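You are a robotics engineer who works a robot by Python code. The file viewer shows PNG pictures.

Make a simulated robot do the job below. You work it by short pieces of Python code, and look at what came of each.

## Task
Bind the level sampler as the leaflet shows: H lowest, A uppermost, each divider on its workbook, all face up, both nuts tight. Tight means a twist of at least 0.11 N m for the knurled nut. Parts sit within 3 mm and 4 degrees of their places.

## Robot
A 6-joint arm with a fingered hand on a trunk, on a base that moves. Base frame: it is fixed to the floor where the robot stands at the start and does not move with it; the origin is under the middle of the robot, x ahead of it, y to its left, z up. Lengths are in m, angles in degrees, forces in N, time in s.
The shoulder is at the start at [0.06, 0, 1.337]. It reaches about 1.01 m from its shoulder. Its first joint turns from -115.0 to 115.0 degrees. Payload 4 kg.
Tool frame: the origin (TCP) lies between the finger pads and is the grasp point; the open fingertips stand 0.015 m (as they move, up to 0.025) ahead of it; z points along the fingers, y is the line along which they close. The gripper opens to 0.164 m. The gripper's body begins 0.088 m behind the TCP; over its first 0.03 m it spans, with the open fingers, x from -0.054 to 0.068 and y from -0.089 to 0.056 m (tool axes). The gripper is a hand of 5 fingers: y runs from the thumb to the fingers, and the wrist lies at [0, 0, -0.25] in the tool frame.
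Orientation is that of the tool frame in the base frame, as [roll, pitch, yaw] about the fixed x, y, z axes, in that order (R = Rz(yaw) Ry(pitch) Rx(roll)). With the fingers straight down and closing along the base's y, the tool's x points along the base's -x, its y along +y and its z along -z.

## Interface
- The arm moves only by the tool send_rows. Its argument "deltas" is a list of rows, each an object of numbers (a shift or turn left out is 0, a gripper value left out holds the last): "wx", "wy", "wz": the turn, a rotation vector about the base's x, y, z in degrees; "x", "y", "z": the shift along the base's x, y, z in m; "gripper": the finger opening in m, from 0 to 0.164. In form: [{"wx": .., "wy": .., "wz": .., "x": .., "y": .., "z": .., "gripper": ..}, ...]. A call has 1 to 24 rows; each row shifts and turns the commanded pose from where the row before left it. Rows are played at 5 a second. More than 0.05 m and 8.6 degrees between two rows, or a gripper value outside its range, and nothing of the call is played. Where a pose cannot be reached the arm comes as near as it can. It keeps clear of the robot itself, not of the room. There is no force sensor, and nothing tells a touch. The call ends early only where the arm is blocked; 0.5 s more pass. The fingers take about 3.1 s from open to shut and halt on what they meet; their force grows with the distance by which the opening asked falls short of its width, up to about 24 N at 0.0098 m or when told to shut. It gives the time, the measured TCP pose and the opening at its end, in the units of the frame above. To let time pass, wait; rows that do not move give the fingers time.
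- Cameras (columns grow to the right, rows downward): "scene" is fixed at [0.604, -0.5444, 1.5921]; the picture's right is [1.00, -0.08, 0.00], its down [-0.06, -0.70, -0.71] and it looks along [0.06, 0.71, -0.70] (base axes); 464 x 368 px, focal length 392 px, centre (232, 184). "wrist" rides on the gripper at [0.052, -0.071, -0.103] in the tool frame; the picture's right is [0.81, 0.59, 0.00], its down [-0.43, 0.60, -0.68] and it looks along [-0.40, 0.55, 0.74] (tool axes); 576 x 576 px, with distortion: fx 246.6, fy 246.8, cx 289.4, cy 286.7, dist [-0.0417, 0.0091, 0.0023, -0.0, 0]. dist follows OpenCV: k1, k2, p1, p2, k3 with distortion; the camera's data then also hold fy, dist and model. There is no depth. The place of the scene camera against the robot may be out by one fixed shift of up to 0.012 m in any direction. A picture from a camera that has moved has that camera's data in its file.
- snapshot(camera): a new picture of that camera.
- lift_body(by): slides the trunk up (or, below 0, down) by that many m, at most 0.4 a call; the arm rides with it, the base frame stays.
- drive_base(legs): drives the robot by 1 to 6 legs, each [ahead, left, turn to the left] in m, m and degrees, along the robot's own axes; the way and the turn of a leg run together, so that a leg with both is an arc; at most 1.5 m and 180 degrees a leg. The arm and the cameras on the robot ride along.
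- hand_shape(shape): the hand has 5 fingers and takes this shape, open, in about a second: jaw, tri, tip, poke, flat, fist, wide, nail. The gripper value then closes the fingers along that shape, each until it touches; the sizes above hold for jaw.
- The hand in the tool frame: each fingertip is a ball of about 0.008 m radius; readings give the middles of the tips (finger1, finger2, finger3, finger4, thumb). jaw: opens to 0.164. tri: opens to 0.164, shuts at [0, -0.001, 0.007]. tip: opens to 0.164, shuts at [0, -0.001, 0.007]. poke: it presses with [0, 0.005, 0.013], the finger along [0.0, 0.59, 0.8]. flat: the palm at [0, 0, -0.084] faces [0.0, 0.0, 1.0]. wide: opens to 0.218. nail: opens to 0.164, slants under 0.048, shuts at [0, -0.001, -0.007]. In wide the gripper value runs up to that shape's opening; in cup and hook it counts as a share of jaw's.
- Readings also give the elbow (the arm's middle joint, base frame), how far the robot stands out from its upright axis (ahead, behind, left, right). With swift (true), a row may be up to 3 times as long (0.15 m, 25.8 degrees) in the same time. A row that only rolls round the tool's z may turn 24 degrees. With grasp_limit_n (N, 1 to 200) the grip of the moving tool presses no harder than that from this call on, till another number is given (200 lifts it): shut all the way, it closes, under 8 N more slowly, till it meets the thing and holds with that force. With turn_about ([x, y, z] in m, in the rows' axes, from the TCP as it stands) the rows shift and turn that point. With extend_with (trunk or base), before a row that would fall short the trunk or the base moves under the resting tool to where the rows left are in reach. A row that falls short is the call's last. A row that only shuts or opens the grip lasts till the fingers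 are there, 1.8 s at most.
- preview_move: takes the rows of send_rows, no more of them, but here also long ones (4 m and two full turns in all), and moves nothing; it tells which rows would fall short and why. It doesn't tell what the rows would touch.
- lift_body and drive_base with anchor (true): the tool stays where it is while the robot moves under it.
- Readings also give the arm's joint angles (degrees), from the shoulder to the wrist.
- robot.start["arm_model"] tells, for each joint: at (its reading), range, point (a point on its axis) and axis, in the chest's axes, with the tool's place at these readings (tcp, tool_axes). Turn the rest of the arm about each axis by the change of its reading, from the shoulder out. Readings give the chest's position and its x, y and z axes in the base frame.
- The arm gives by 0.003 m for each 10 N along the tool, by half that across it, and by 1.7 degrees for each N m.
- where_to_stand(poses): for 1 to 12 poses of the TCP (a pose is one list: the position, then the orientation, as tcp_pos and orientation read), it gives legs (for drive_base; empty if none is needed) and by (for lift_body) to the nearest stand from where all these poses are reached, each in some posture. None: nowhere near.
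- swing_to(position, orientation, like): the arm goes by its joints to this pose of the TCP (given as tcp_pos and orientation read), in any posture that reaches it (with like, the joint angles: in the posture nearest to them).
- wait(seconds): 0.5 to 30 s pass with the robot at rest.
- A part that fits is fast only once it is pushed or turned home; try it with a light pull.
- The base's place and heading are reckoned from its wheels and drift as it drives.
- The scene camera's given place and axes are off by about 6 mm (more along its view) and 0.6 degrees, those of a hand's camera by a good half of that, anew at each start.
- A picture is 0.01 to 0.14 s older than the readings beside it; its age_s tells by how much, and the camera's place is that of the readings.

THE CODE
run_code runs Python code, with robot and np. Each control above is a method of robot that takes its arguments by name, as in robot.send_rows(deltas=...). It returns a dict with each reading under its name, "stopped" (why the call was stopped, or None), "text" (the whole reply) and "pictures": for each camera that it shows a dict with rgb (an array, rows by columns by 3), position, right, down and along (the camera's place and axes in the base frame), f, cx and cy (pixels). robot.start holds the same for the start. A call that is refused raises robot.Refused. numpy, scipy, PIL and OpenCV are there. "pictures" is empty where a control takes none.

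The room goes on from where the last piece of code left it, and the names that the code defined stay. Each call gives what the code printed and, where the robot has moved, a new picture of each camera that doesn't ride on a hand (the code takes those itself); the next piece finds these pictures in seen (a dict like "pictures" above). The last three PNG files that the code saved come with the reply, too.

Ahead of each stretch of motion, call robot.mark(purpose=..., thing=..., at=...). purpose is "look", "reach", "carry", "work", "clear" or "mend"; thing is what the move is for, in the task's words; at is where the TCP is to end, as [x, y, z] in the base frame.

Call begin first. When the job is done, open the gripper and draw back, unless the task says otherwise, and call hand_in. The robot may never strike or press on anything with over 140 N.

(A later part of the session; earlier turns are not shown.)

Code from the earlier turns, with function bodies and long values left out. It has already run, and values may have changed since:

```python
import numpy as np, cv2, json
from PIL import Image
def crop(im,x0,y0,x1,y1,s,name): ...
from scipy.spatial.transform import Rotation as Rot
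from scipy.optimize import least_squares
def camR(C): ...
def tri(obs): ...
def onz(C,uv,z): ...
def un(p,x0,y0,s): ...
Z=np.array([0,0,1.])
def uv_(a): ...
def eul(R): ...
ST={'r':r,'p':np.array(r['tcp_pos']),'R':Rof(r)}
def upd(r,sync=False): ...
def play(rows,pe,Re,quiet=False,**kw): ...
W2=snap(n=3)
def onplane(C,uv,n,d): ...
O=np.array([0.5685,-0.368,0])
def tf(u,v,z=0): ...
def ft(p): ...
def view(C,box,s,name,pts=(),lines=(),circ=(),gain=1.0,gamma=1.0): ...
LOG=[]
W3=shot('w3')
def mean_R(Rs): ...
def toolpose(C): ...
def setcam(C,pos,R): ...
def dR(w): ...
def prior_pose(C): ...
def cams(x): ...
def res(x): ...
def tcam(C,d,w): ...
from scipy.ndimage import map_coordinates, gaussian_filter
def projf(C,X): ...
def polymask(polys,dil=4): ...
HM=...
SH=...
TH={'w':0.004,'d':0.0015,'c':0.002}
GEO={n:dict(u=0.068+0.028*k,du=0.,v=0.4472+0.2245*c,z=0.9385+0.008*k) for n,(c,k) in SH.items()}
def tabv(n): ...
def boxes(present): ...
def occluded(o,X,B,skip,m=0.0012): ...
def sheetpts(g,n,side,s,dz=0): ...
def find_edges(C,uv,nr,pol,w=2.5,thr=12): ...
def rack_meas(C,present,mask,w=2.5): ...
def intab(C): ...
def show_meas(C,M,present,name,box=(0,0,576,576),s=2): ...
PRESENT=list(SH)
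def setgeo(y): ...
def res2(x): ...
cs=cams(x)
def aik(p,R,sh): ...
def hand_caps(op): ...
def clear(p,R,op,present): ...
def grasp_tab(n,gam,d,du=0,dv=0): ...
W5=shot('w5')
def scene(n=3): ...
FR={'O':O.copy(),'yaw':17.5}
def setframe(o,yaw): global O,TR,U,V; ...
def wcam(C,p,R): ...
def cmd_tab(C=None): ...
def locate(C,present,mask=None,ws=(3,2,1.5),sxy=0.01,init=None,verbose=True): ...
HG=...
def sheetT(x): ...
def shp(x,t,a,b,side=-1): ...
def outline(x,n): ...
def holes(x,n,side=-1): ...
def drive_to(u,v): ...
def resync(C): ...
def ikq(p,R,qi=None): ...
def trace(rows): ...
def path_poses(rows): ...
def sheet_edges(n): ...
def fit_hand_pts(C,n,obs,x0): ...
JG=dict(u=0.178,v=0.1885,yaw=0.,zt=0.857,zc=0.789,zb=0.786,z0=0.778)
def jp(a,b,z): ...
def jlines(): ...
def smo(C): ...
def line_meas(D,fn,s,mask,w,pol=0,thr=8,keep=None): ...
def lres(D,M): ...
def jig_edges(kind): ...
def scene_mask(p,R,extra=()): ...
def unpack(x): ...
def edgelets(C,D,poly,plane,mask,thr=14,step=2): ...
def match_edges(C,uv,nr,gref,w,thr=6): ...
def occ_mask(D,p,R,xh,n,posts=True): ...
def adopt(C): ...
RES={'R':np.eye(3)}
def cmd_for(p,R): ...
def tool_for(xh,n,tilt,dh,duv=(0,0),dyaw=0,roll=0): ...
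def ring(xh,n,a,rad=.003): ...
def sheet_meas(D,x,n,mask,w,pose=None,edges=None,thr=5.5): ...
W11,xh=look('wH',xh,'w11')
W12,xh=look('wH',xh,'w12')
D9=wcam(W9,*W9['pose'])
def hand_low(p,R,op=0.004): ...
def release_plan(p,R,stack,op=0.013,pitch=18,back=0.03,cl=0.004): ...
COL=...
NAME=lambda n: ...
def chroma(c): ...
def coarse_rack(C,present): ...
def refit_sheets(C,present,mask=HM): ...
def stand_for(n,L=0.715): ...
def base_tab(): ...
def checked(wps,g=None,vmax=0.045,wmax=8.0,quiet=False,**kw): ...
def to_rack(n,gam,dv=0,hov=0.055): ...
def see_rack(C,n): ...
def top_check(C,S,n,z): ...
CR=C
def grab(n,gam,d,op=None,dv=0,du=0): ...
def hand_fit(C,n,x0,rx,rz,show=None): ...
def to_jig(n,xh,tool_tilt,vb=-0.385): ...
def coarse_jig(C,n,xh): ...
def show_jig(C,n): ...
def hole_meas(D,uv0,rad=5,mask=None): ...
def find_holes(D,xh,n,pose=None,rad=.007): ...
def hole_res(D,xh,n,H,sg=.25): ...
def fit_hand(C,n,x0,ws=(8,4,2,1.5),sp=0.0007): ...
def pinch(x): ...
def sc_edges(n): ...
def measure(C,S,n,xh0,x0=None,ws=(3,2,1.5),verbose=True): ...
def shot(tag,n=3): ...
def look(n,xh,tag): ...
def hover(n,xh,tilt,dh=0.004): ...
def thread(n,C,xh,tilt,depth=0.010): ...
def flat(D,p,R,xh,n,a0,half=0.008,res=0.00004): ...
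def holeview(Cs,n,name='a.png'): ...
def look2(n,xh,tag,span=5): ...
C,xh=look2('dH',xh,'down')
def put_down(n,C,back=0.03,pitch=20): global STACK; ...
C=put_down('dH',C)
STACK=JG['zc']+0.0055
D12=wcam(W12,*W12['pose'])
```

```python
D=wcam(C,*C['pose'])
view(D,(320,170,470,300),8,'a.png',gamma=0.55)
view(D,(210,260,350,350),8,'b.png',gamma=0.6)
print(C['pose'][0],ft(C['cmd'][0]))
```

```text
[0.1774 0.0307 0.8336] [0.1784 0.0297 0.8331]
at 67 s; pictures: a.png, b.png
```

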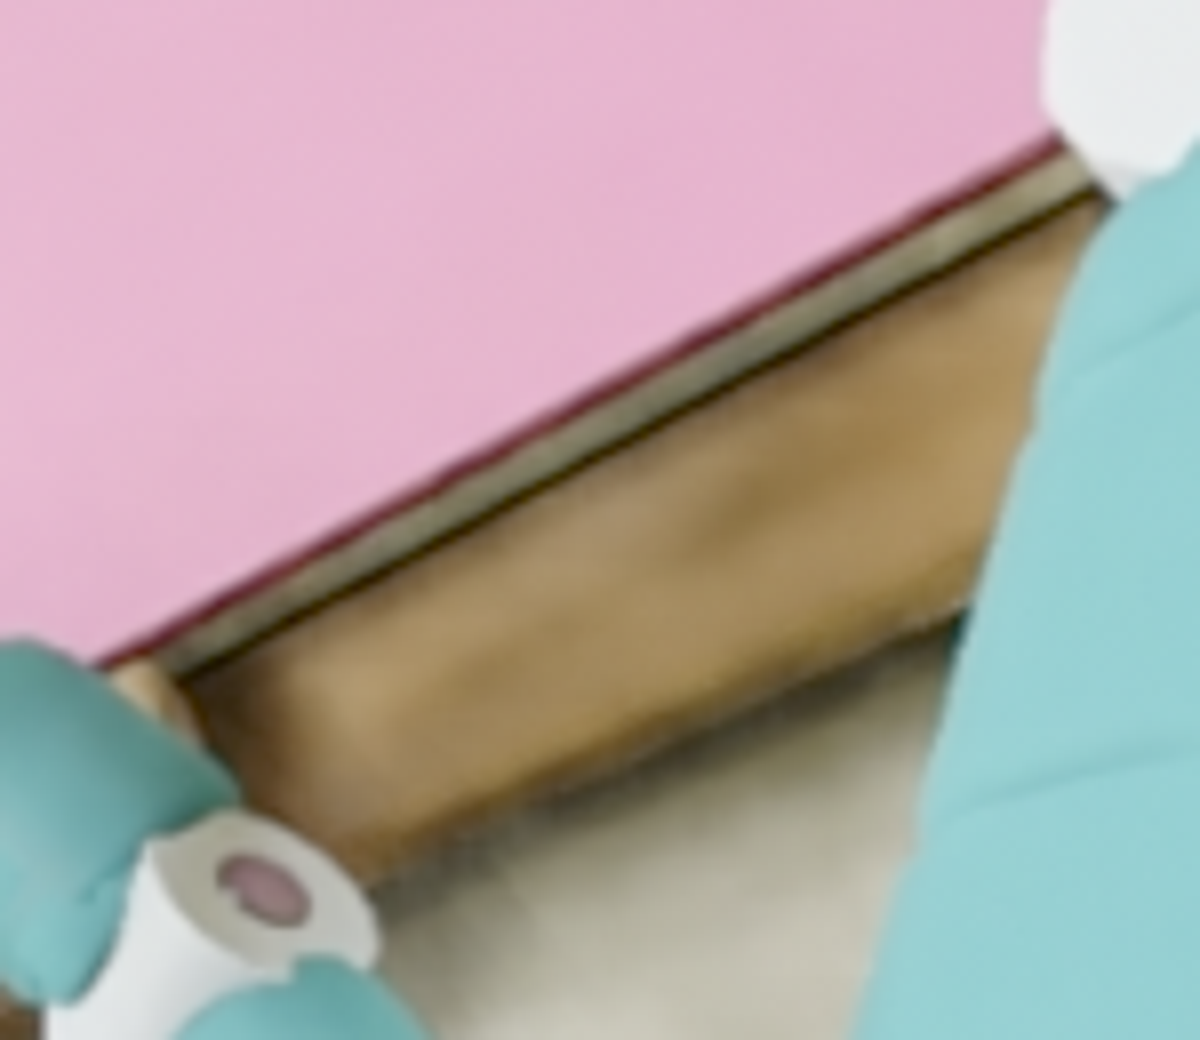

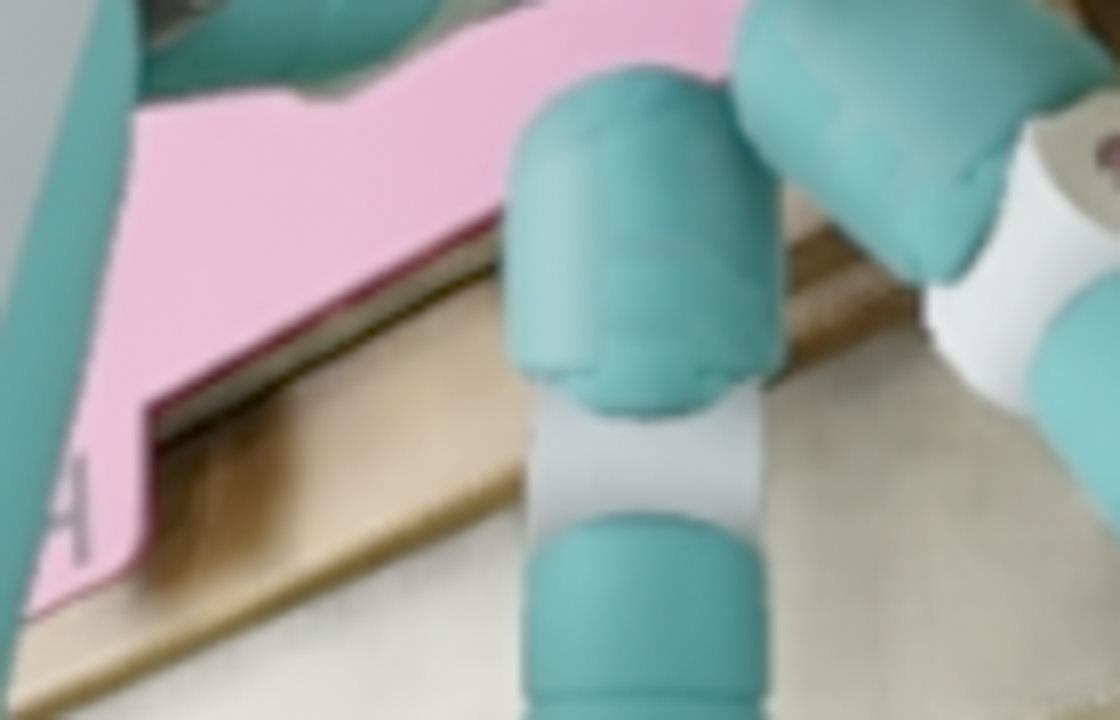

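```python
# tab size from the stored pictures
D=wcam(W3,*locate(W3,list(SH),verbose=False)[0:0]) if False else intab(cs['3']);D['rgb']=W3['rgb']
g=GEO['dF'];print([np.round(onplane(D,un(q,130,0,3),[1,0,0],0.0992)-[0,g['v'],g['z']],4) for q in((857,243),(885,256),(988,182),(972,166))])
for gam in(8,12,16):
    for dv in(0,0.012,0.02,0.028):
        c=clear(*grasp_tab('wG',gam,0.008,0,dv),0.011,PRESENT);print(gam,dv,{k:v for k,v in c.items() if v<2})
```

```text
[array([ 0.0992, -0.0367, -0.0095]), array([ 0.0992, -0.0368,  0.0075]), array([ 0.0992, -0.0123,  0.0073]), array([ 0.0992, -0.0093, -0.006 ])]
8 0 {'f2-dE': -3.0, 'f2-dEt': -1.6, 'f3-dE': -3.0, 'f3-dEt': -8.5, 'f1-dAt': -3.9}
8 0.012 {'f2-dE': -3.0, 'f3-dE': -3.0, 'f3-dEt': -8.5, 'f1-dAt': 1.9}
8 0.02 {'f2-dE': -3.0, 'f3-dE': -3.0, 'f3-dEt': -8.5}
8 0.028 {'f2-dE': -3.0, 'f3-dE': -3.0, 'f3-dEt': -8.5}
12 0 {'th-dA': 1.8, 'f2-wG': 1.8, 'f2-dE': -1.3, 'f2-dEt': -0.6, 'f3-wG': 1.8, 'f3-dE': -1.3, 'f3-dEt': -5.9, 'f1-dAt': -3.4}
12 0.012 {'th-dA': 1.8, 'f2-wG': 1.8, 'f2-dE': -1.3, 'f3-wG': 1.8, 'f3-dE': -1.3, 'f3-dEt': -5.9, 'f1-dAt': 0.9}
12 0.02 {'th-dA': 1.8, 'f2-wG': 1.8, 'f2-dE': -1.3, 'f3-wG': 1.8, 'f3-dE': -1.3, 'f3-dEt': -5.9}
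12 0.028 {'th-dA': 1.8, 'f2-wG': 1.8, 'f2-dE': -1.3, 'f3-wG': 1.8, 'f3-dE': -1.3, 'f3-dEt': -5.9}
16 0 {'th-dA': 0.1, 'th-wG': 1.8, 'f2-wG': 1.6, 'f2-dE': 0.3, 'f2-dEt': 0.6, 'f3-wG': 1.6, 'f3-dE': 0.3, 'f3-dEt': -3.5, 'f1-dA': 1.9, 'f1-dAt': -2.6}
16 0.012 {'th-dA': 0.1, 'th-wG': 1.8, 'f2-wG': 1.6, 'f2-dE': 0.3, 'f3-wG': 1.6, 'f3-dE': 0.3, 'f3-dEt': -3.5, 'f1-dAt': 0.4, 'f4-dA': 1.0}
16 0.02 {'th-dA': 0.1, 'th-wG': 1.8, 'f2-wG': 1.6, 'f2-dE': 0.3, 'f3-wG': 1.6, 'f3-dE': 0.3, 'f3-dEt': -3.5, 'f4-dA': 1.0}
16 0.028 {'th-dA': 0.1, 'th-wG': 1.8, 'f2-wG': 1.6, 'f2-dE': 0.3, 'f3-wG': 1.6, 'f3-dE': 0.3, 'f3-dEt': -3.4, 'f4-dA': 1.0}
at 67 s; pictures: none, as the robot has not moved
```

```python
D=wcam(CR,*CR['pose'])
def flatrack(D,n,res=0.00025):
    g=GEO[n];aa,bb=np.meshgrid(np.arange(-.115,.115,res),np.arange(.025,-.015,-res))
    q=projf(D,np.stack([0*aa.ravel()+g['u'],g['v']+aa.ravel(),g['z']+bb.ravel()],1)).astype(np.float32)
    im=cv2.remap(np.clip(D['rgb'],0,255).astype(np.uint8),q[:,0].reshape(aa.shape),q[:,1].reshape(aa.shape),cv2.INTER_CUBIC)
    a,b=tabv(n);f=lambda a,z:(int((a+.115)/res),int((.025-z)/res));cv2.rectangle(im,f(a,.014),f(b,0),(0,255,0),1);return im
D4=wcam(W5,*W5['pose']);D2=setcam(W2,*(lambda C:(np.array([uv_(17.5)[0],uv_(17.5)[1],Z])@(C['position']-[0.5685,-0.368,0]),np.array([uv_(17.5)[0],uv_(17.5)[1],Z])@camR(C)))(cs['2']))
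Image.fromarray(np.vstack([flatrack(D,'dC'),flatrack(D2,'dE'),flatrack(D2,'dH'),flatrack(D4,'dB')])).save('a.png')
```

```text
at 67 s; pictures: a.png
```

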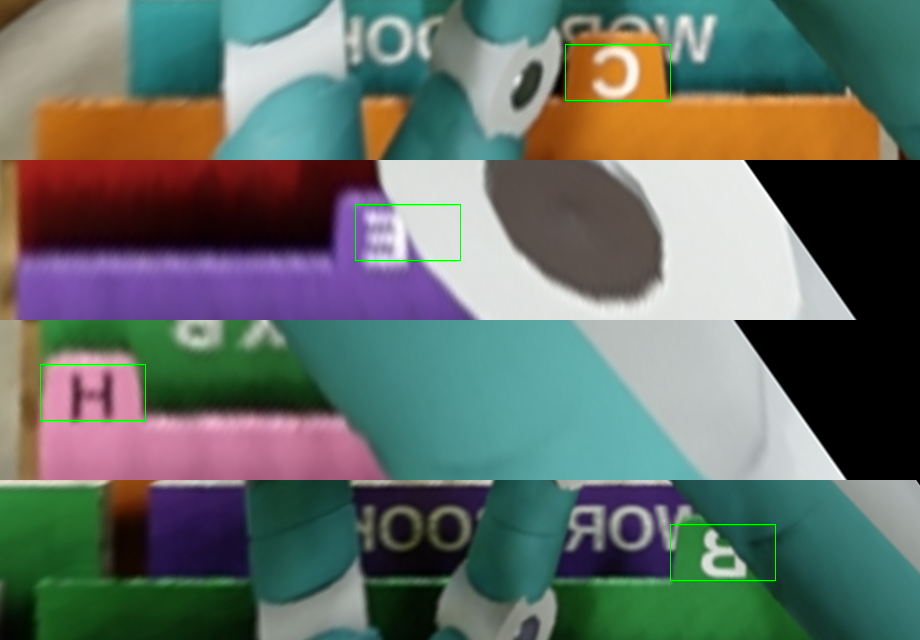

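```python
for n,(c,k) in SH.items(): GEO[n]['v']=0.4470+0.225*c;GEO[n]['du']=0.0001
def boxes(present):
    B=[]
    for n in present:
        g=GEO[n];t=TH[n[0]]/2
        B.append((n,np.array([g['u']-t,g['v']-.105,g['z']-.148]),np.array([g['u']+t,g['v']+.105,g['z']])))
        if n[0]=='d':
            a,b=tabv(n);B.append((n+'t',np.array([g['u']-t,g['v']+a+.0005,g['z']]),np.array([g['u']+t,g['v']+b-.0005,g['z']+.015])))
    return B
for gam in(10,14,18):
    for dv in(0.012,0.018,0.024,0.03):
        c=clear(*grasp_tab('wG',gam,0.007,0,dv),0.011,PRESENT);print(gam,dv,{k:v for k,v in c.items() if v<1.5})
```

```text
10 0.012 {'f2-dE': -1.7, 'f3-dE': -1.7, 'f3-dEt': -7.2}
10 0.018 {'f2-dE': -1.7, 'f3-dE': -1.7, 'f3-dEt': -7.2}
10 0.024 {'f2-dE': -1.7, 'f3-dE': -1.7, 'f3-dEt': -3.6}
10 0.03 {'f2-dE': -1.7, 'f3-dE': -1.7}
14 0.012 {'f2-dE': -0.2, 'f3-dE': -0.2, 'f3-dEt': -4.7}
14 0.018 {'f2-dE': -0.2, 'f3-dE': -0.2, 'f3-dEt': -4.7}
14 0.024 {'f2-dE': -0.2, 'f3-dE': -0.2, 'f3-dEt': -1.9}
14 0.03 {'f2-dE': -0.2, 'f3-dE': -0.2}
18 0.012 {'th-dA': 0.1, 'f2-dE': 1.3, 'f3-dE': 1.3, 'f3-dEt': -2.3, 'f4-dA': 0.9}
18 0.018 {'th-dA': 0.1, 'f2-dE': 1.3, 'f3-dE': 1.3, 'f3-dEt': -2.2, 'f4-dA': 0.9}
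18 0.024 {'th-dA': 0.1, 'f2-dE': 1.3, 'f3-dE': 1.3, 'f3-dEt': 0.0, 'f4-dA': 0.9}
18 0.03 {'th-dA': 0.1, 'f2-dE': 1.3, 'f3-dE': 1.3, 'f4-dA': 0.9}
at 67 s; pictures: none, as the robot has not moved
```

```python
C=to_rack('wG',15,dv=0.013);see_rack(C,'wG')
```

```text
leg [-0.078  0.267  0.   ]
t 74.3 stop None tcp [0.5206, 0.0926, 0.9977] [165.3, 0.3, 107.7] open 0.0112 q [-77.3, 63.6, 0.0, 64.2, -17.9, 46.2, 71.6] base [0.2551, -0.5931, 0.5] trunk [-0.865, 0.125]
  err mm [-3.6  4.3 -1.5] base in table [-0.3717 -0.1081  0.    ]
coarse 60.8 0.006 -0.004
locate mm [ 4.  -2.3 -0.9] deg [ 0.02 -0.01 -1.1 ] n 189 med px 0.51
{'dA': 0.4, 'wG': 0.0, 'dE': 0.4, 'wD': -0.9, 'dC': 0.2, 'cv': 0.3}
lean changes mm {'wD': np.float64(3.9), 'dC': np.float64(-0.5), 'cv': np.float64(-1.0)}
wG {'u': 0.0969, 'du': 0.0001, 'v': 0.447, 'z': 0.9442} base [-0.3787 -0.1015 -0.0009]
at 74 s; pictures: scene, a.png
```

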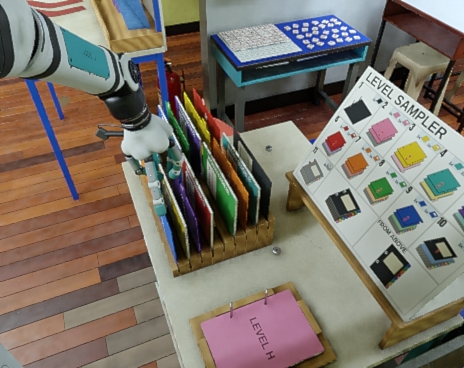

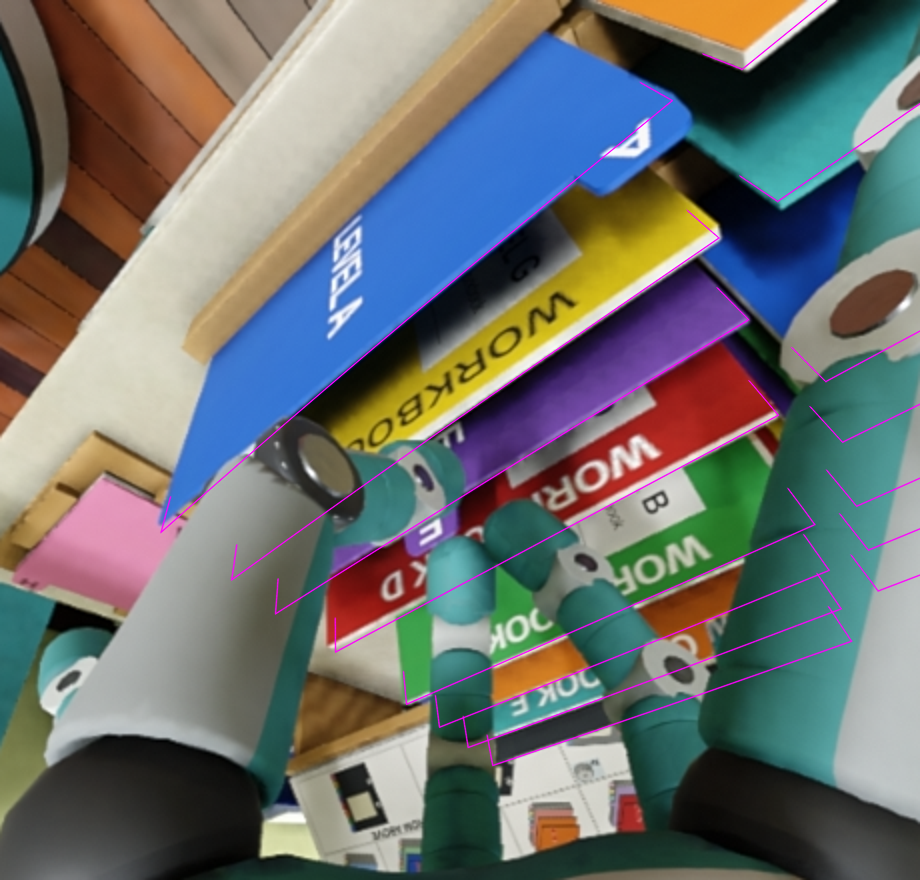

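```python
GEO['wD']['u']=0.1527;GEO['dC']['u']=0.2393;GEO['cv']['u']=0.2928
def locate_best(C,present):
    sc,du,dv=coarse_rack(C,present);res_=[]
    for yw in(-1.2,-.6,0,.6,1.2):
        for d in(-.0015,0,.0015):
            try: x=locate(C,present,init=[du+d,dv,0,0,0,np.radians(yw)],ws=(4,2.5,2,1.5),sxy=0.05,verbose=False)
            except Exception as e: continue
            D=wcam(C,*C['pose']);e=np.concatenate([((projf(D,sheetpts(GEO[n],n,sd,s,dz))-uv)*nr).sum(1) for n,sd,s,dz,uv,nr in C['M']])
            res_.append((np.exp(-(e/.4)**2).sum(),x))
    res_.sort(key=lambda t:-t[0]);print('scores',[round(t[0]) for t in res_])
    return locate(C,present,init=res_[0][1],ws=(2,1.5),sxy=0.05)
def see_rack(C,n):
    x=locate_best(C,PRESENT);refit_sheets(C,[m for m in PRESENT if SH[m][0]==SH[n][0] and abs(SH[m][1]-SH[n][1])<=1])
    D=wcam(C,*C['pose']);L=[sheetpts(GEO[m],m,1,np.array([-.105,-.105,.105,.105]),np.array([-.02,0,0,-.02])) for m in PRESENT if SH[m][0]==SH[n][0] and abs(SH[m][1]-SH[n][1])<=2]
    view(D,(100,30,500,380),2.2,'a.png',lines=L);adopt(C);print(n,{k:round(float(v),4) for k,v in GEO[n].items()},'base',base_tab(),'yaw',round(FR['yaw'],2))
see_rack(C,'wG');show_meas(wcam(C,*C['pose']),C['M'],['dA','wG','dE','wD'],'b.png',(100,30,500,380),3)
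```

```text
scores [90, 76, 65, 64, 64, 64, 62, 62, 62, 60, 59, 57, 56, 56, 51]
locate mm [-0.1 -0.1  0.2] deg [0.01 0.01 0.21] n 193 med px 0.44
{'dA': 0.2, 'wG': 0.3, 'dE': 0.2, 'wD': -1.2, 'dC': 0.2, 'cv': 0.2, 'wC': -1.6, 'dF': -0.9}
lean changes mm {}
wG {'u': 0.0967, 'du': 0.0001, 'v': 0.447, 'z': 0.9442} base [-0.3768 -0.1032 -0.0007] yaw 18.43
at 74 s; pictures: a.png, b.png
```

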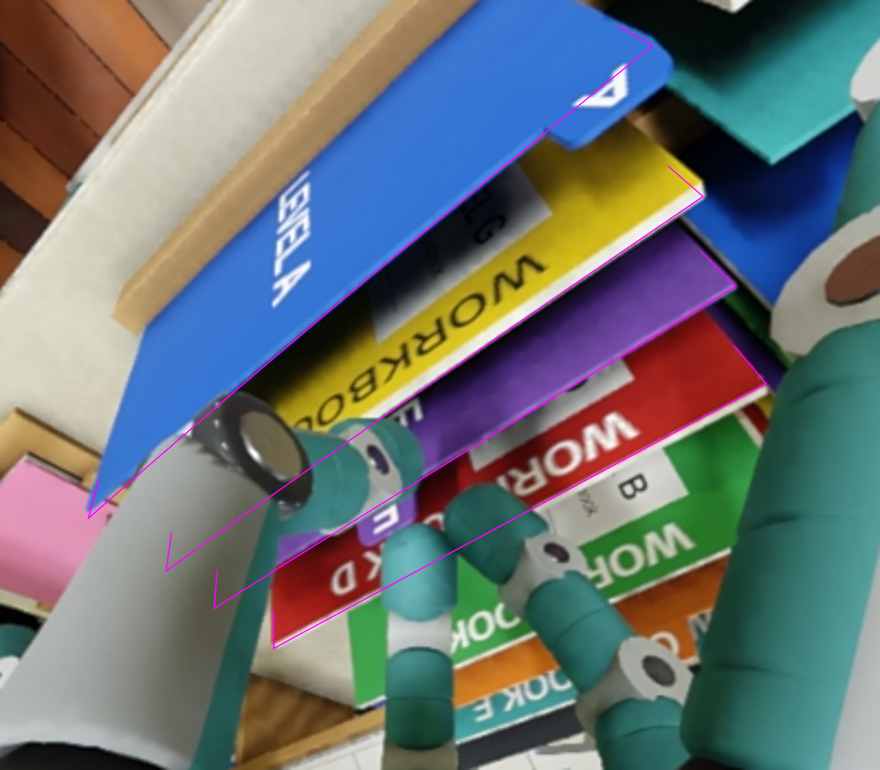

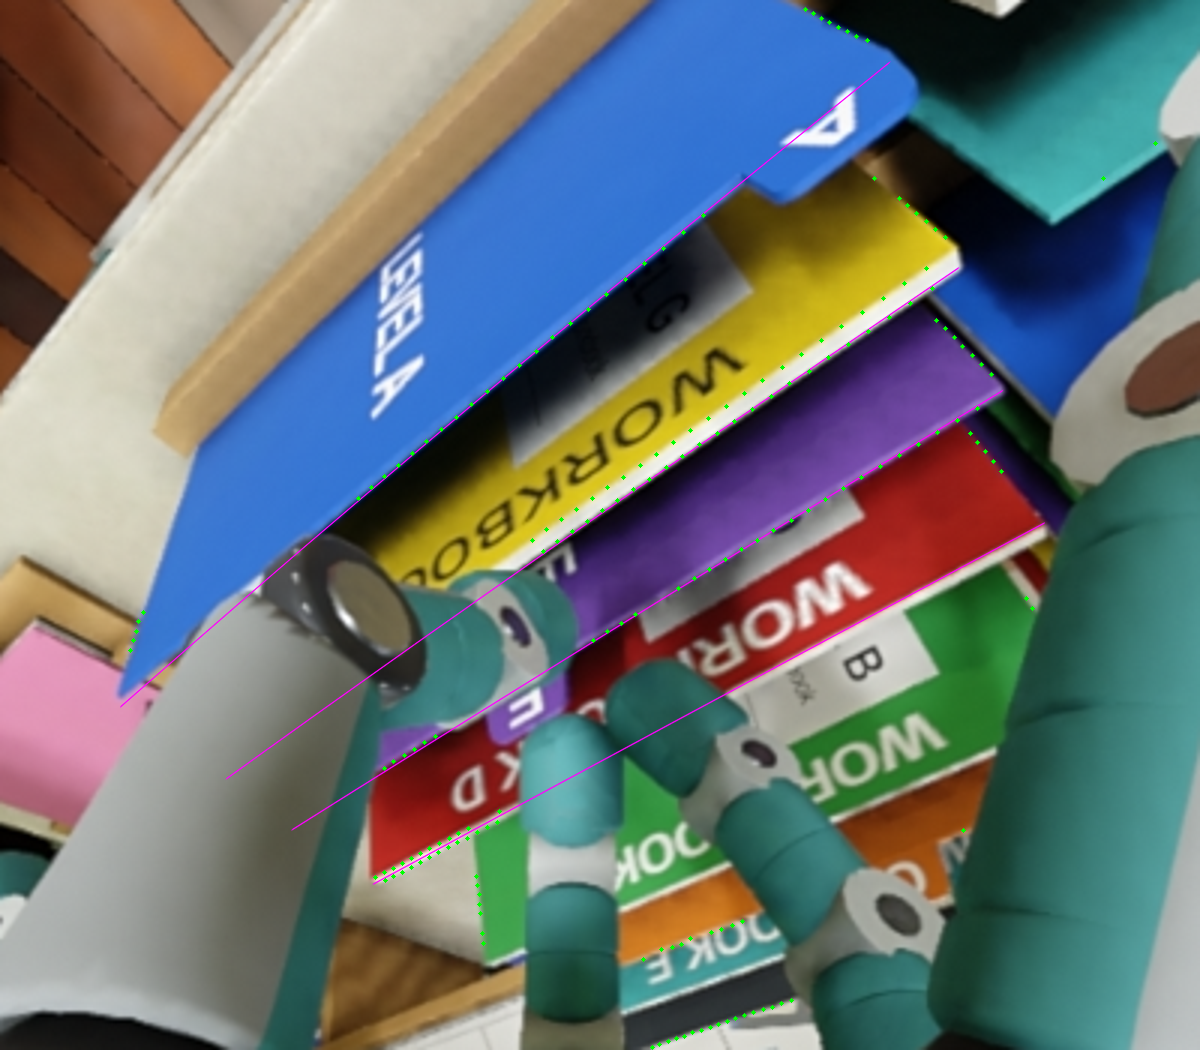

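```python
def rob(e,c): return np.sign(e)*c*np.sqrt(np.log1p((e/c)**2))
def locate(C,present,mask=None,ws=(3,2,1.5),sxy=0.01,init=None,verbose=True):
    mask=HM if mask is None else mask;smo(C)
    p0,R0=cmd_tab(C);x=np.zeros(6) if init is None else np.array(init,float);sg=np.array([sxy,sxy,.0012,.004,.004,.02])
    pose=lambda x:(p0+x[:3],dR(x[3:])@R0)
    for w in ws:
        M=rack_meas(wcam(C,*pose(x)),present,mask,w)
        def f(x):
            D=wcam(C,*pose(x))
            return np.r_[rob(np.concatenate([((projf(D,sheetpts(GEO[n],n,side,s,dz))-uv)*nr).sum(1)/1.0 for n,side,s,dz,uv,nr in M]),w/2),x/sg]
        so=least_squares(f,x,x_scale=0.01);x=so.x
    if verbose:
        D=wcam(C,*pose(x));o={}
        for n,side,s,dz,uv,nr in M:
            if dz.any(): continue
            o.setdefault(n,[]).append(((projf(D,sheetpts(GEO[n],n,side,s,dz))-uv)*nr).sum(1))
        print('locate mm',np.round(x[:3]*1e3,1),'deg',np.round(np.degrees(x[3:]),2),'n',len(so.fun)-6,'med px',round(np.median(np.abs(so.fun[:-6])),2),{n:round(float(np.median(np.concatenate(e))),1) for n,e in o.items()})
    C['pose']=pose(x);C['M']=M
    return x
setframe(np.r_[O[:2],0],FR['yaw']);RES['R']=np.eye(3)
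see_rack(C,'wG');print(ST['r']['orientation'],eul(ST['R']),eul(toolpose(C)[1]))
```

```text
scores [115, 108, 108, 108, 108, 107, 107, 106, 106, 100, 92, 72, 60, 58, 54]
locate mm [-0.1 -0.3  0.3] deg [-0.11  0.28  0.35] n 174 med px 0.17 {'dA': 0.1, 'wG': 0.1, 'dE': -0.1, 'wD': -1.9, 'dC': -0.2, 'cv': -0.0, 'wC': -0.0}
lean changes mm {}
wG {'u': 0.0967, 'du': 0.0001, 'v': 0.447, 'z': 0.9442} base [-0.3735 -0.1064  0.0003] yaw 18.08
[165.3, 0.3, 107.7] [165.       0.     107.7363] [165.2797   0.4316 107.7121]
at 74 s; pictures: a.png
```

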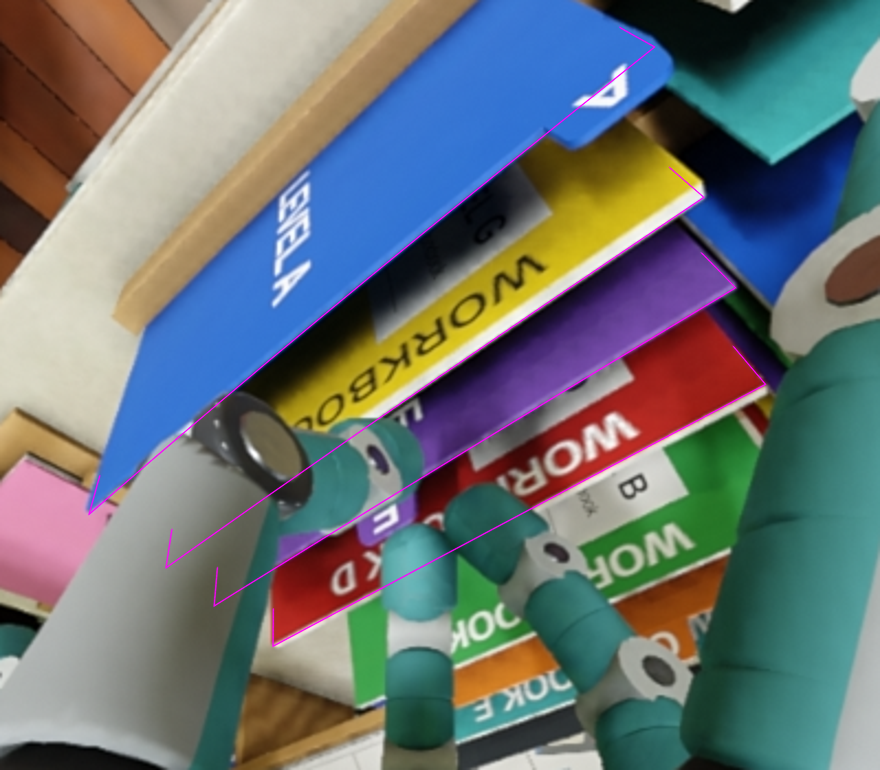

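```python
def grab(n,gam,d,op=None,dv=0,du=0):
    pg,Rg=grasp_tab(n,gam,d,du,dv);print('clearance',{k:v for k,v in clear(pg,Rg,op or ST['r']['opening'],PRESENT).items() if v<2})
    pc,Rc=cmd_for(pg,Rg)
    checked([(pc+Z*(d+0.018),Rc),(pc,Rc,0.35)],g=op,vmax=0.025,quiet=True)
    r=upd(robot.send_rows(deltas=[{'gripper':0.0}]));print('grip',r['opening'],np.array(r['fingertips'])[[1,2,4]].tolist())
    robot.mark(purpose='carry',thing=NAME(n),at=tf(0.177,0.057,0.845).tolist())
    p=ST['p'].copy();r=checked([(p+Z*0.035,None,0.35),(p+Z*0.185,None)],vmax=0.04,quiet=True);PRESENT.remove(n)
    C=shot('lift '+n);x0=np.array([-dv,0,0.007-d-0.002,np.radians(gam),0,0])
    xh=hand_fit(C,n,x0,rx=np.arange(-6,20,1.),rz=np.arange(-6,6.1,1.5),show='b.png');return C,xh
def hand_fit(C,n,x0,rx,rz,show=None):
    smo(C);D=wcam(C,np.zeros(3),np.eye(3));ch=chroma(C['sm']);lum=C['sm'].mean(2);t=TH[n[0]]
    a=np.arange(-.1,.101,.005);b=np.arange(.06,.146,.003);af=a if n[0]!='d' else a[(a<tabv(n)[0]-.005)|(a>tabv(n)[1]+.005)]
    A_=np.r_[a,a,0*b+.103,0*b+.107,af,af];B_=np.r_[0*a+.143,0*a+.154,b,b,0*af+.002,0*af-(.002 if n[0]=='w' else .004)];Sg=np.r_[0*a+1,0*a-1,0*b+1,0*b-1,0*af+1,0*af-1]
    m=np.exp(-(np.linalg.norm(ch-chroma(COL[n[1]]),axis=2)/.08)**2)
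    if n=='cv': m=m*(lum<110)
    m=gaussian_filter(m,1.0);best=(-1e9,None);f=np.array(ST['r']['fingertips']);pv=(f[4]+(f[1]+f[2])/2)/2;pv[0]=0;o0,R0=sheetT(x0);loc=R0.T@(o0-pv);loc[1]=0
    for r1 in rx:
        for r3 in rz:
            for dry in np.arange(-4,4.1,1):
                for dz in(-.003,0,.003):
                    w=np.array([np.radians(r1),x0[4]+np.radians(dry),np.radians(r3)]);x=np.r_[pv+dR(w)@(loc+[0,0,dz]),w]
                    q=np.clip(np.round(projf(D,shp(x,t,A_,B_))).astype(int),0,575);s=(m[q[:,1],q[:,0]]*Sg)[~HG[q[:,1],q[:,0]]].sum()-.2*abs(dry)
                    if s>best[0]: best=(s,x)
    xh=fit_hand(C,n,best[1],ws=(4,3,2,1.5),sp=.001)
    if show: view(D,(180,40,480,330),2.5,show,lines=[outline(xh,n)],pts=[holes(xh,n)])
    return xh
C,xh=grab('wG',15,0.007,dv=0.013,du=-0.0005)
```

```text
clearance {'th-dA': 1.1, 'f2-wG': 1.3, 'f2-dE': 0.6, 'f3-wG': 1.3, 'f3-dE': 0.6, 'f3-dEt': -3.6}
grip 0.0039 [[0.006, 0.007, 0.0072], [-0.006, 0.0068, 0.0058], [0.0001, -0.0076, 0.005]]
in hand mm [-13.9   1.2  -2.1] deg [ 9.67  2.28 -0.37] pinch -0.1 {'fore': 27, 'spine': 69, 'top': 21, 'bot': 7, 'l0': 18, 'l1': 20, 'l2': 19, 'l3': 20} med 0.08 holes off [(np.float64(1.1), np.float64(-0.5)), (np.float64(0.5), np.float64(-1.0))]
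at 80 s; pictures: scene, b.png
```

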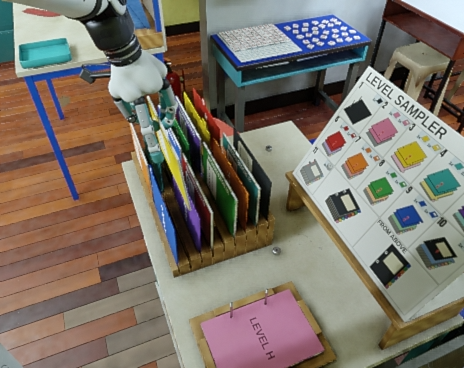

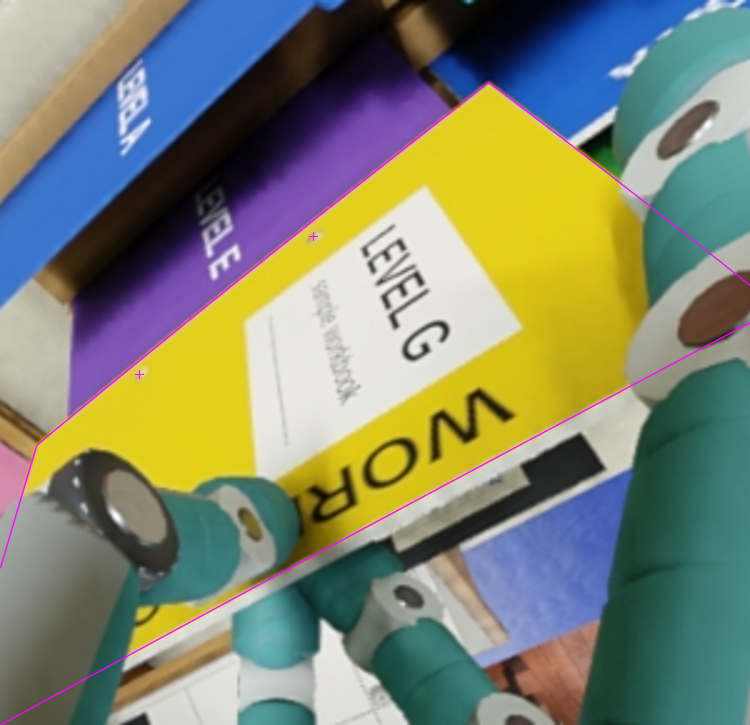

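```python
C,xh=to_jig('wG',xh,6,vb=-0.39)
```

```text
leg [ 0.084 -0.271  0.   ]
t 83.0 stop None tcp [0.6117, -0.1811, 1.1296] [164.9, 0.3, 108.0] open 0.0039 q [-77.1, 51.2, 0.0, 66.7, -15.9, 55.4, 67.6] base [0.3421, -0.8659, 0.3] trunk [-0.865, 0.125]
  err mm [-2.8  1.8  0.6] base in table [-0.3755 -0.3927  0.0003]
least room on the way 0.032
t 88.0 stop None tcp [0.7543, -0.3053, 0.8827] [-95.7, -0.2, 18.4] open 0.0027 q [-36.5, 94.8, 0.0, 63.1, 105.0, 77.9, 21.1] base [0.342, -0.8659, 0.3] trunk [-0.865, 0.125]
  err mm [-0.5  0.1  0.8] deg [ 0.35 -0.1   0.32]
in hand mm [-13.2  -0.9  -2.5] deg [-4.13 -1.37 -0.16] pinch 0.1 {'fore': 4, 'spine': 53, 'top': 26, 'l0': 17, 'l1': 20, 'l2': 16, 'l3': 20} med 0.08 holes off [(np.float64(0.4), np.float64(0.3)), (np.float64(-0.1), np.float64(-0.6))]
coarse jig 4103 0.0 0.003 0.5
 fit {'hand': (156, 0.13), 'sc': (178, 0.15), 'em': (336, 0.11)} tool [ 0.1  3.5 -1.3] [ 0.27 -0.07  0.47]
  in hand [-13.1  -0.9  -2.5] [-4.1 -1.4 -0.2] tilt 9.8 roll 0.1 holes-tips mm [[-3.37, -42.43, 3.76], [-3.41, -39.64, 3.85]]
at 88 s; pictures: scene, a.png
```

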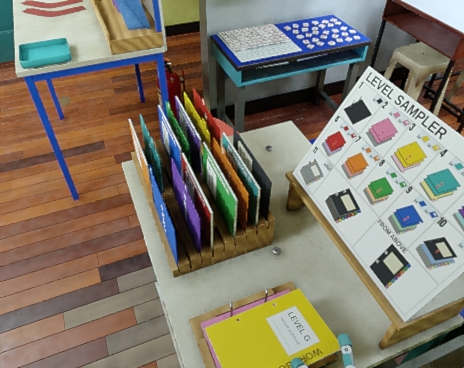

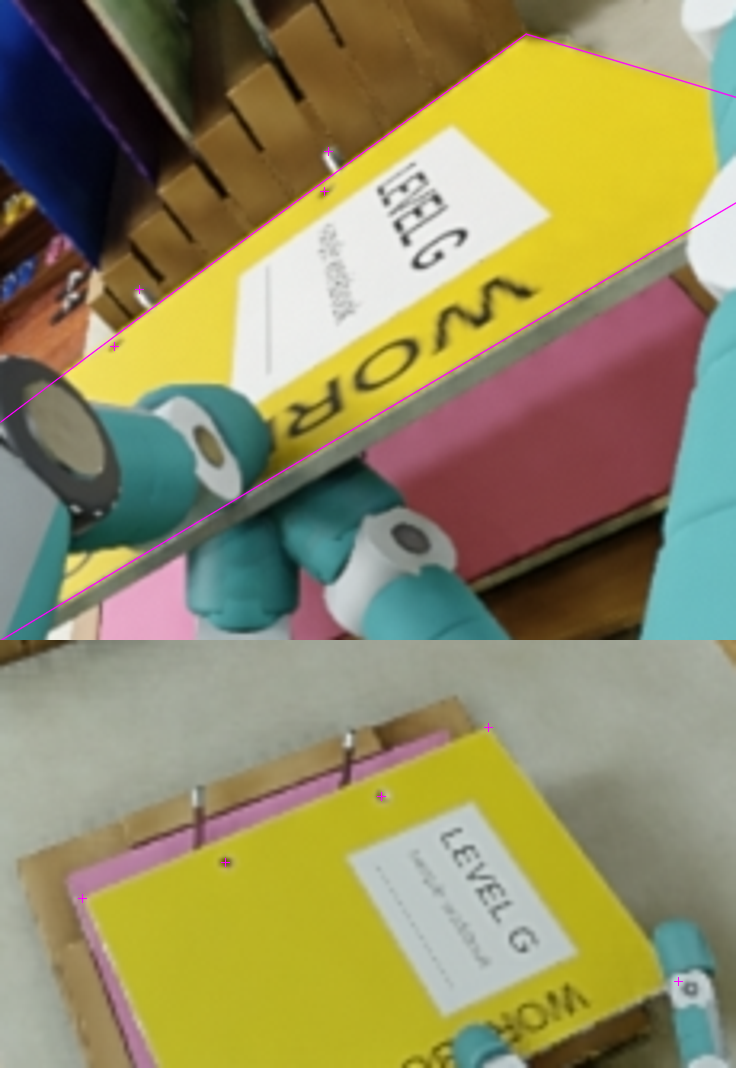

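```python
def thread(n,C,xh,tilt,depth=0.008):
    for it in range(2):
        if np.abs(C['off'][:,:2]).max()<0.6: break
        checked([cmd_for(*tool_for(xh,n,tilt,0.0025))],vmax=0.003,wmax=1,quiet=True);C,xh=look(n,xh,'fine '+n)
    assert np.abs(C['off'][:,:2]).max()<0.9
    p,R=C['pose'];o=C['off'].mean(0)/1e3;q=p-0.6*np.array([o[0],o[1],0]);h=o[2]-TH[n[0]]/2
    checked([cmd_for(q-Z*max(h-.001,.0003),R),cmd_for(q-Z*(h+depth),R)],vmax=0.0035,quiet=True)
    C,xh=look2(n,xh,'on '+n)
    C['on']=bool(C['off'][:,2].max()<-(depth*1e3-TH[n[0]]*500-2.5));print('threaded',C['on'])
    return C,xh
C,xh=hover('wG',xh,7);C,xh=thread('wG',C,xh,7);show_jig(C,'wG')
```

```text
fit {'hand': (156, 0.14), 'sc': (174, 0.15), 'em': (249, 0.14)} tool [ 0.5 -0.1  1.5] [ 0.18 -0.14 -0.14]
  in hand [-13.2  -0.9  -2.5] [-4.1 -1.3  0.3] tilt 7.1 roll -0.4 holes-tips mm [[0.96, 0.16, 6.57], [0.95, -0.21, 6.07]]
 fit {'hand': (159, 0.12), 'sc': (174, 0.15), 'em': (248, 0.15)} tool [ 0.   0.1 -0.2] [ 0.08  0.13 -0.27]
  in hand [-13.3  -0.9  -2.6] [-4.  -1.4  0.5] tilt 7.0 roll -0.5 holes-tips mm [[0.38, 0.32, 3.66], [0.38, 0.01, 2.96]]
in hand mm [-13.4  -0.8  -2.9] deg [-0.46 -0.69  1.73] pinch -0.1 {'fore': 3, 'spine': 56, 'top': 25, 'l0': 17, 'l1': 20, 'l2': 17, 'l3': 20} med 0.06 holes off [(np.float64(1.2), np.float64(-0.5)), (np.float64(0.4), np.float64(-0.8))]
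 fit {'hand': (158, 0.12), 'sc': (175, 0.12), 'em': (221, 0.12)} tool [-0.1 -0.4 -0.1] [ 0.03 -0.19  0.46]
  in hand [-13.4  -0.7  -2.7] [-0.4 -0.7  1.7] tilt 3.5 roll -1.3 holes-tips mm [[0.62, 0.57, 2.96], [0.6, -0.14, 1.12]]
threaded False
at 92 s; pictures: scene, a.png
```

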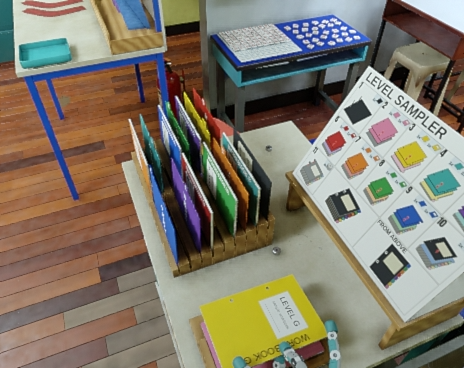

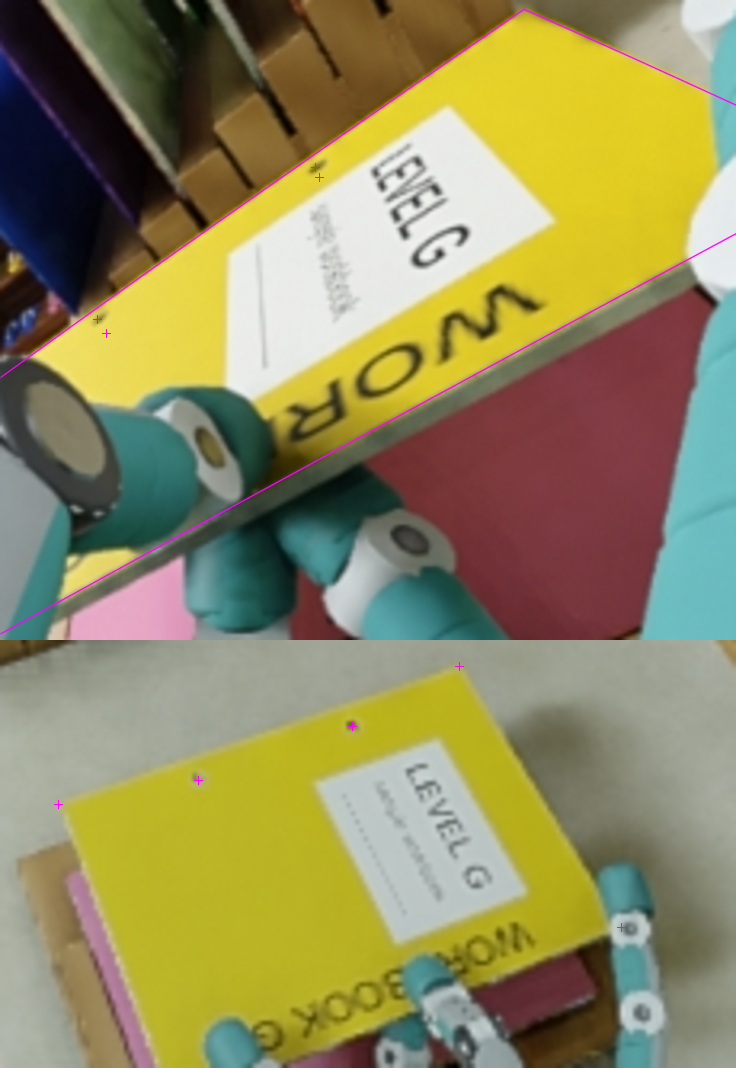

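```python
def reseat(n,C,xh,gain=1.15,down=0.006):
    p,R=C['pose'];o=C['off']/1e3;m=o.mean(0);yaw=(o[1,1]-o[0,1])/0.08;c=(p+holes(xh,n,0)@R.T).mean(0)
    Q=dR([0,0,-yaw*gain]);p2=c+Q@(p-c)-gain*np.array([m[0],m[1],0]);R2=Q@R
    checked([cmd_for(p2,R2)+(0.4,),cmd_for(p2-Z*down,R2)],vmax=0.003,wmax=1,quiet=True)
    C,xh=look2(n,xh,'reseat '+n);C['on']=bool(C['off'][:,2].max()<-2.5);print('threaded',C['on']);return C,xh
C,xh=reseat('wG',C,xh);show_jig(C,'wG')
```

```text
in hand mm [-13.7  -0.7  -2.5] deg [ 1.32 -0.37  3.89] pinch 0.1 {'spine': 59, 'top': 25, 'l0': 17, 'l1': 20, 'l2': 17, 'l3': 20} med 0.09 holes off [(np.float64(0.3), np.float64(0.4)), (np.float64(0.1), np.float64(-0.6))]
 fit {'hand': (158, 0.16), 'sc': (172, 0.16), 'em': (213, 0.16)} tool [-0.4 -0.3 -0. ] [ 0.01  0.04 -0.24]
  in hand [-13.7  -0.7  -2.5] [ 1.3 -0.4  3.9] tilt 1.7 roll -3.7 holes-tips mm [[0.64, 0.41, 2.75], [0.47, -0.3, -2.4]]
threaded False
at 94 s; pictures: scene, a.png
```

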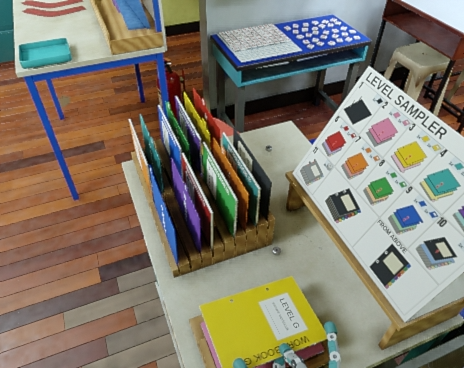

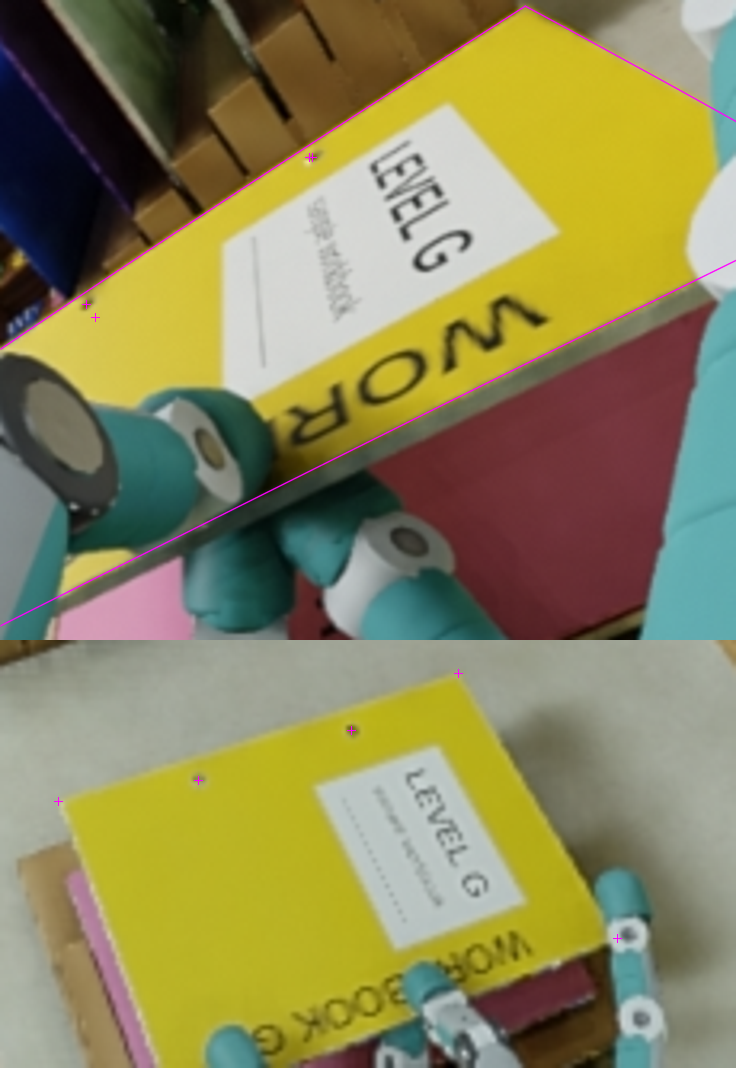

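```python
robot.mark(purpose='mend',thing='workbook G',at=tf(0.19,0.057,0.86).tolist())
p,R=C['pose'];cc=(p+holes(xh,'wG',0)@R.T).mean(0);Q=dR([0,np.radians(-1.0),-np.radians(-0.4)])
checked([cmd_for(cc+Q@(p-cc)+[-0.0007,-0.0002,0.014],Q@R)],vmax=0.005,quiet=True)
C,xh=look2('wG',xh,'up',span=6)
```

```text
in hand mm [-13.4  -0.8  -3.1] deg [-0.   -1.57  3.32] pinch 0.1 {'fore': 2, 'spine': 57, 'top': 25, 'l0': 17, 'l1': 20, 'l2': 17, 'l3': 20} med 0.07 holes off [(np.float64(0.9), np.float64(-0.7)), (np.float64(0.2), np.float64(-0.4))]
 fit {'hand': (159, 0.14), 'sc': (174, 0.12), 'em': (199, 0.17)} tool [ 0.3  0.7 -0.2] [ 0.09 -0.14  0.04]
  in hand [-13.4  -0.7  -3.1] [ 0.  -1.6  3.3] tilt 2.9 roll -2.0 holes-tips mm [[-2.57, -0.91, 12.42], [-2.62, 0.62, 9.64]]
at 95 s; pictures: scene
```

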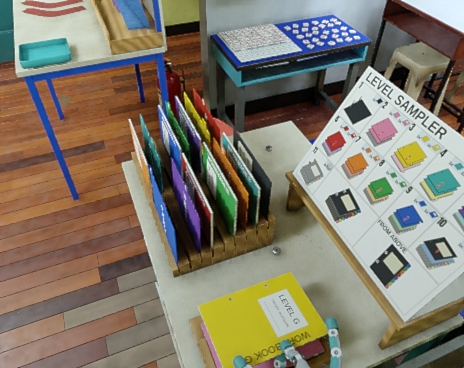

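```python
def wiggle(n,C,xh,depth=0.008,amp=0.0007):
    p,R=C['pose'];o=C['off'].mean(0)/1e3;h=C['off'][:,2].min()/1e3-TH[n[0]]/2-0.0008;q=p-0.7*np.array([o[0]+.0001,o[1],0])
    P_=[q-Z*max(h-.0003,0)];ph=0
    for k in range(1,11):
        a=amp*min(1,k/2);ph+=np.pi/2.5;P_.append(q+[a*np.cos(ph),0.7*a*np.sin(ph),-(h+0.00035*k)])
    P_+=[q-Z*(h+0.0055),q-Z*(h+depth+.001)]
    pts=[ST['p']]+[tf(*x) for x in P_];rows=[dict(zip('xyz',map(float,b-a))) for a,b in zip(pts[:-1],pts[1:])]
    play(rows,pts[-1],ST['R'],quiet=True)
    C,xh=look2(n,xh,'on '+n);C['on']=bool(C['off'][:,2].max()<-2.5);print('threaded',C['on']);return C,xh
def thread(n,C,xh,tilt):
    for it in range(2):
        if np.abs(C['off'][:,:2]).max()<0.75 and abs(C['off'][0,2]-C['off'][1,2])<1.5 and C['off'][:,2].max()<8: break
        checked([cmd_for(*tool_for(xh,n,tilt,0.003))],vmax=0.004,wmax=1,quiet=True);C,xh=look(n,xh,'fine '+n)
    assert np.abs(C['off'][:,:2]).max()<1.1
    return wiggle(n,C,xh)
robot.mark(purpose='carry',thing='workbook G',at=tf(0.19,0.057,0.845).tolist())
C,xh=thread('wG',C,xh,3);show_jig(C,'wG')
```

```text
fit {'hand': (158, 0.11), 'sc': (174, 0.13), 'em': (207, 0.12)} tool [-0.1  0.   0.4] [ 0.06 -0.06  0.1 ]
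  in hand [-13.4  -0.7  -3.1] [ 0.  -1.7  3.3] tilt 3.0 roll -0.1 holes-tips mm [[-0.43, -0.12, 4.41], [-0.43, 0.1, 4.26]]
in hand mm [-13.3  -0.4  -3.2] deg [ 2.96 -1.76  3.2 ] pinch -0.0 {'fore': 3, 'spine': 58, 'top': 25, 'l0': 17, 'l1': 20, 'l2': 17, 'l3': 20} med 0.07 holes off [(np.float64(0.9), np.float64(-0.3)), (np.float64(0.4), np.float64(-0.7))]
 fit {'hand': (160, 0.15), 'sc': (175, 0.13), 'em': (193, 0.14)} tool [-0.2 -0.5  0.6] [0.13 0.02 0.01]
  in hand [-13.3  -0.3  -3.1] [ 3.  -1.8  3.2] tilt 0.0 roll -0.0 holes-tips mm [[-0.83, -0.63, 1.38], [-0.83, -0.08, 1.35]]
threaded False
at 100 s; pictures: scene, a.png
```

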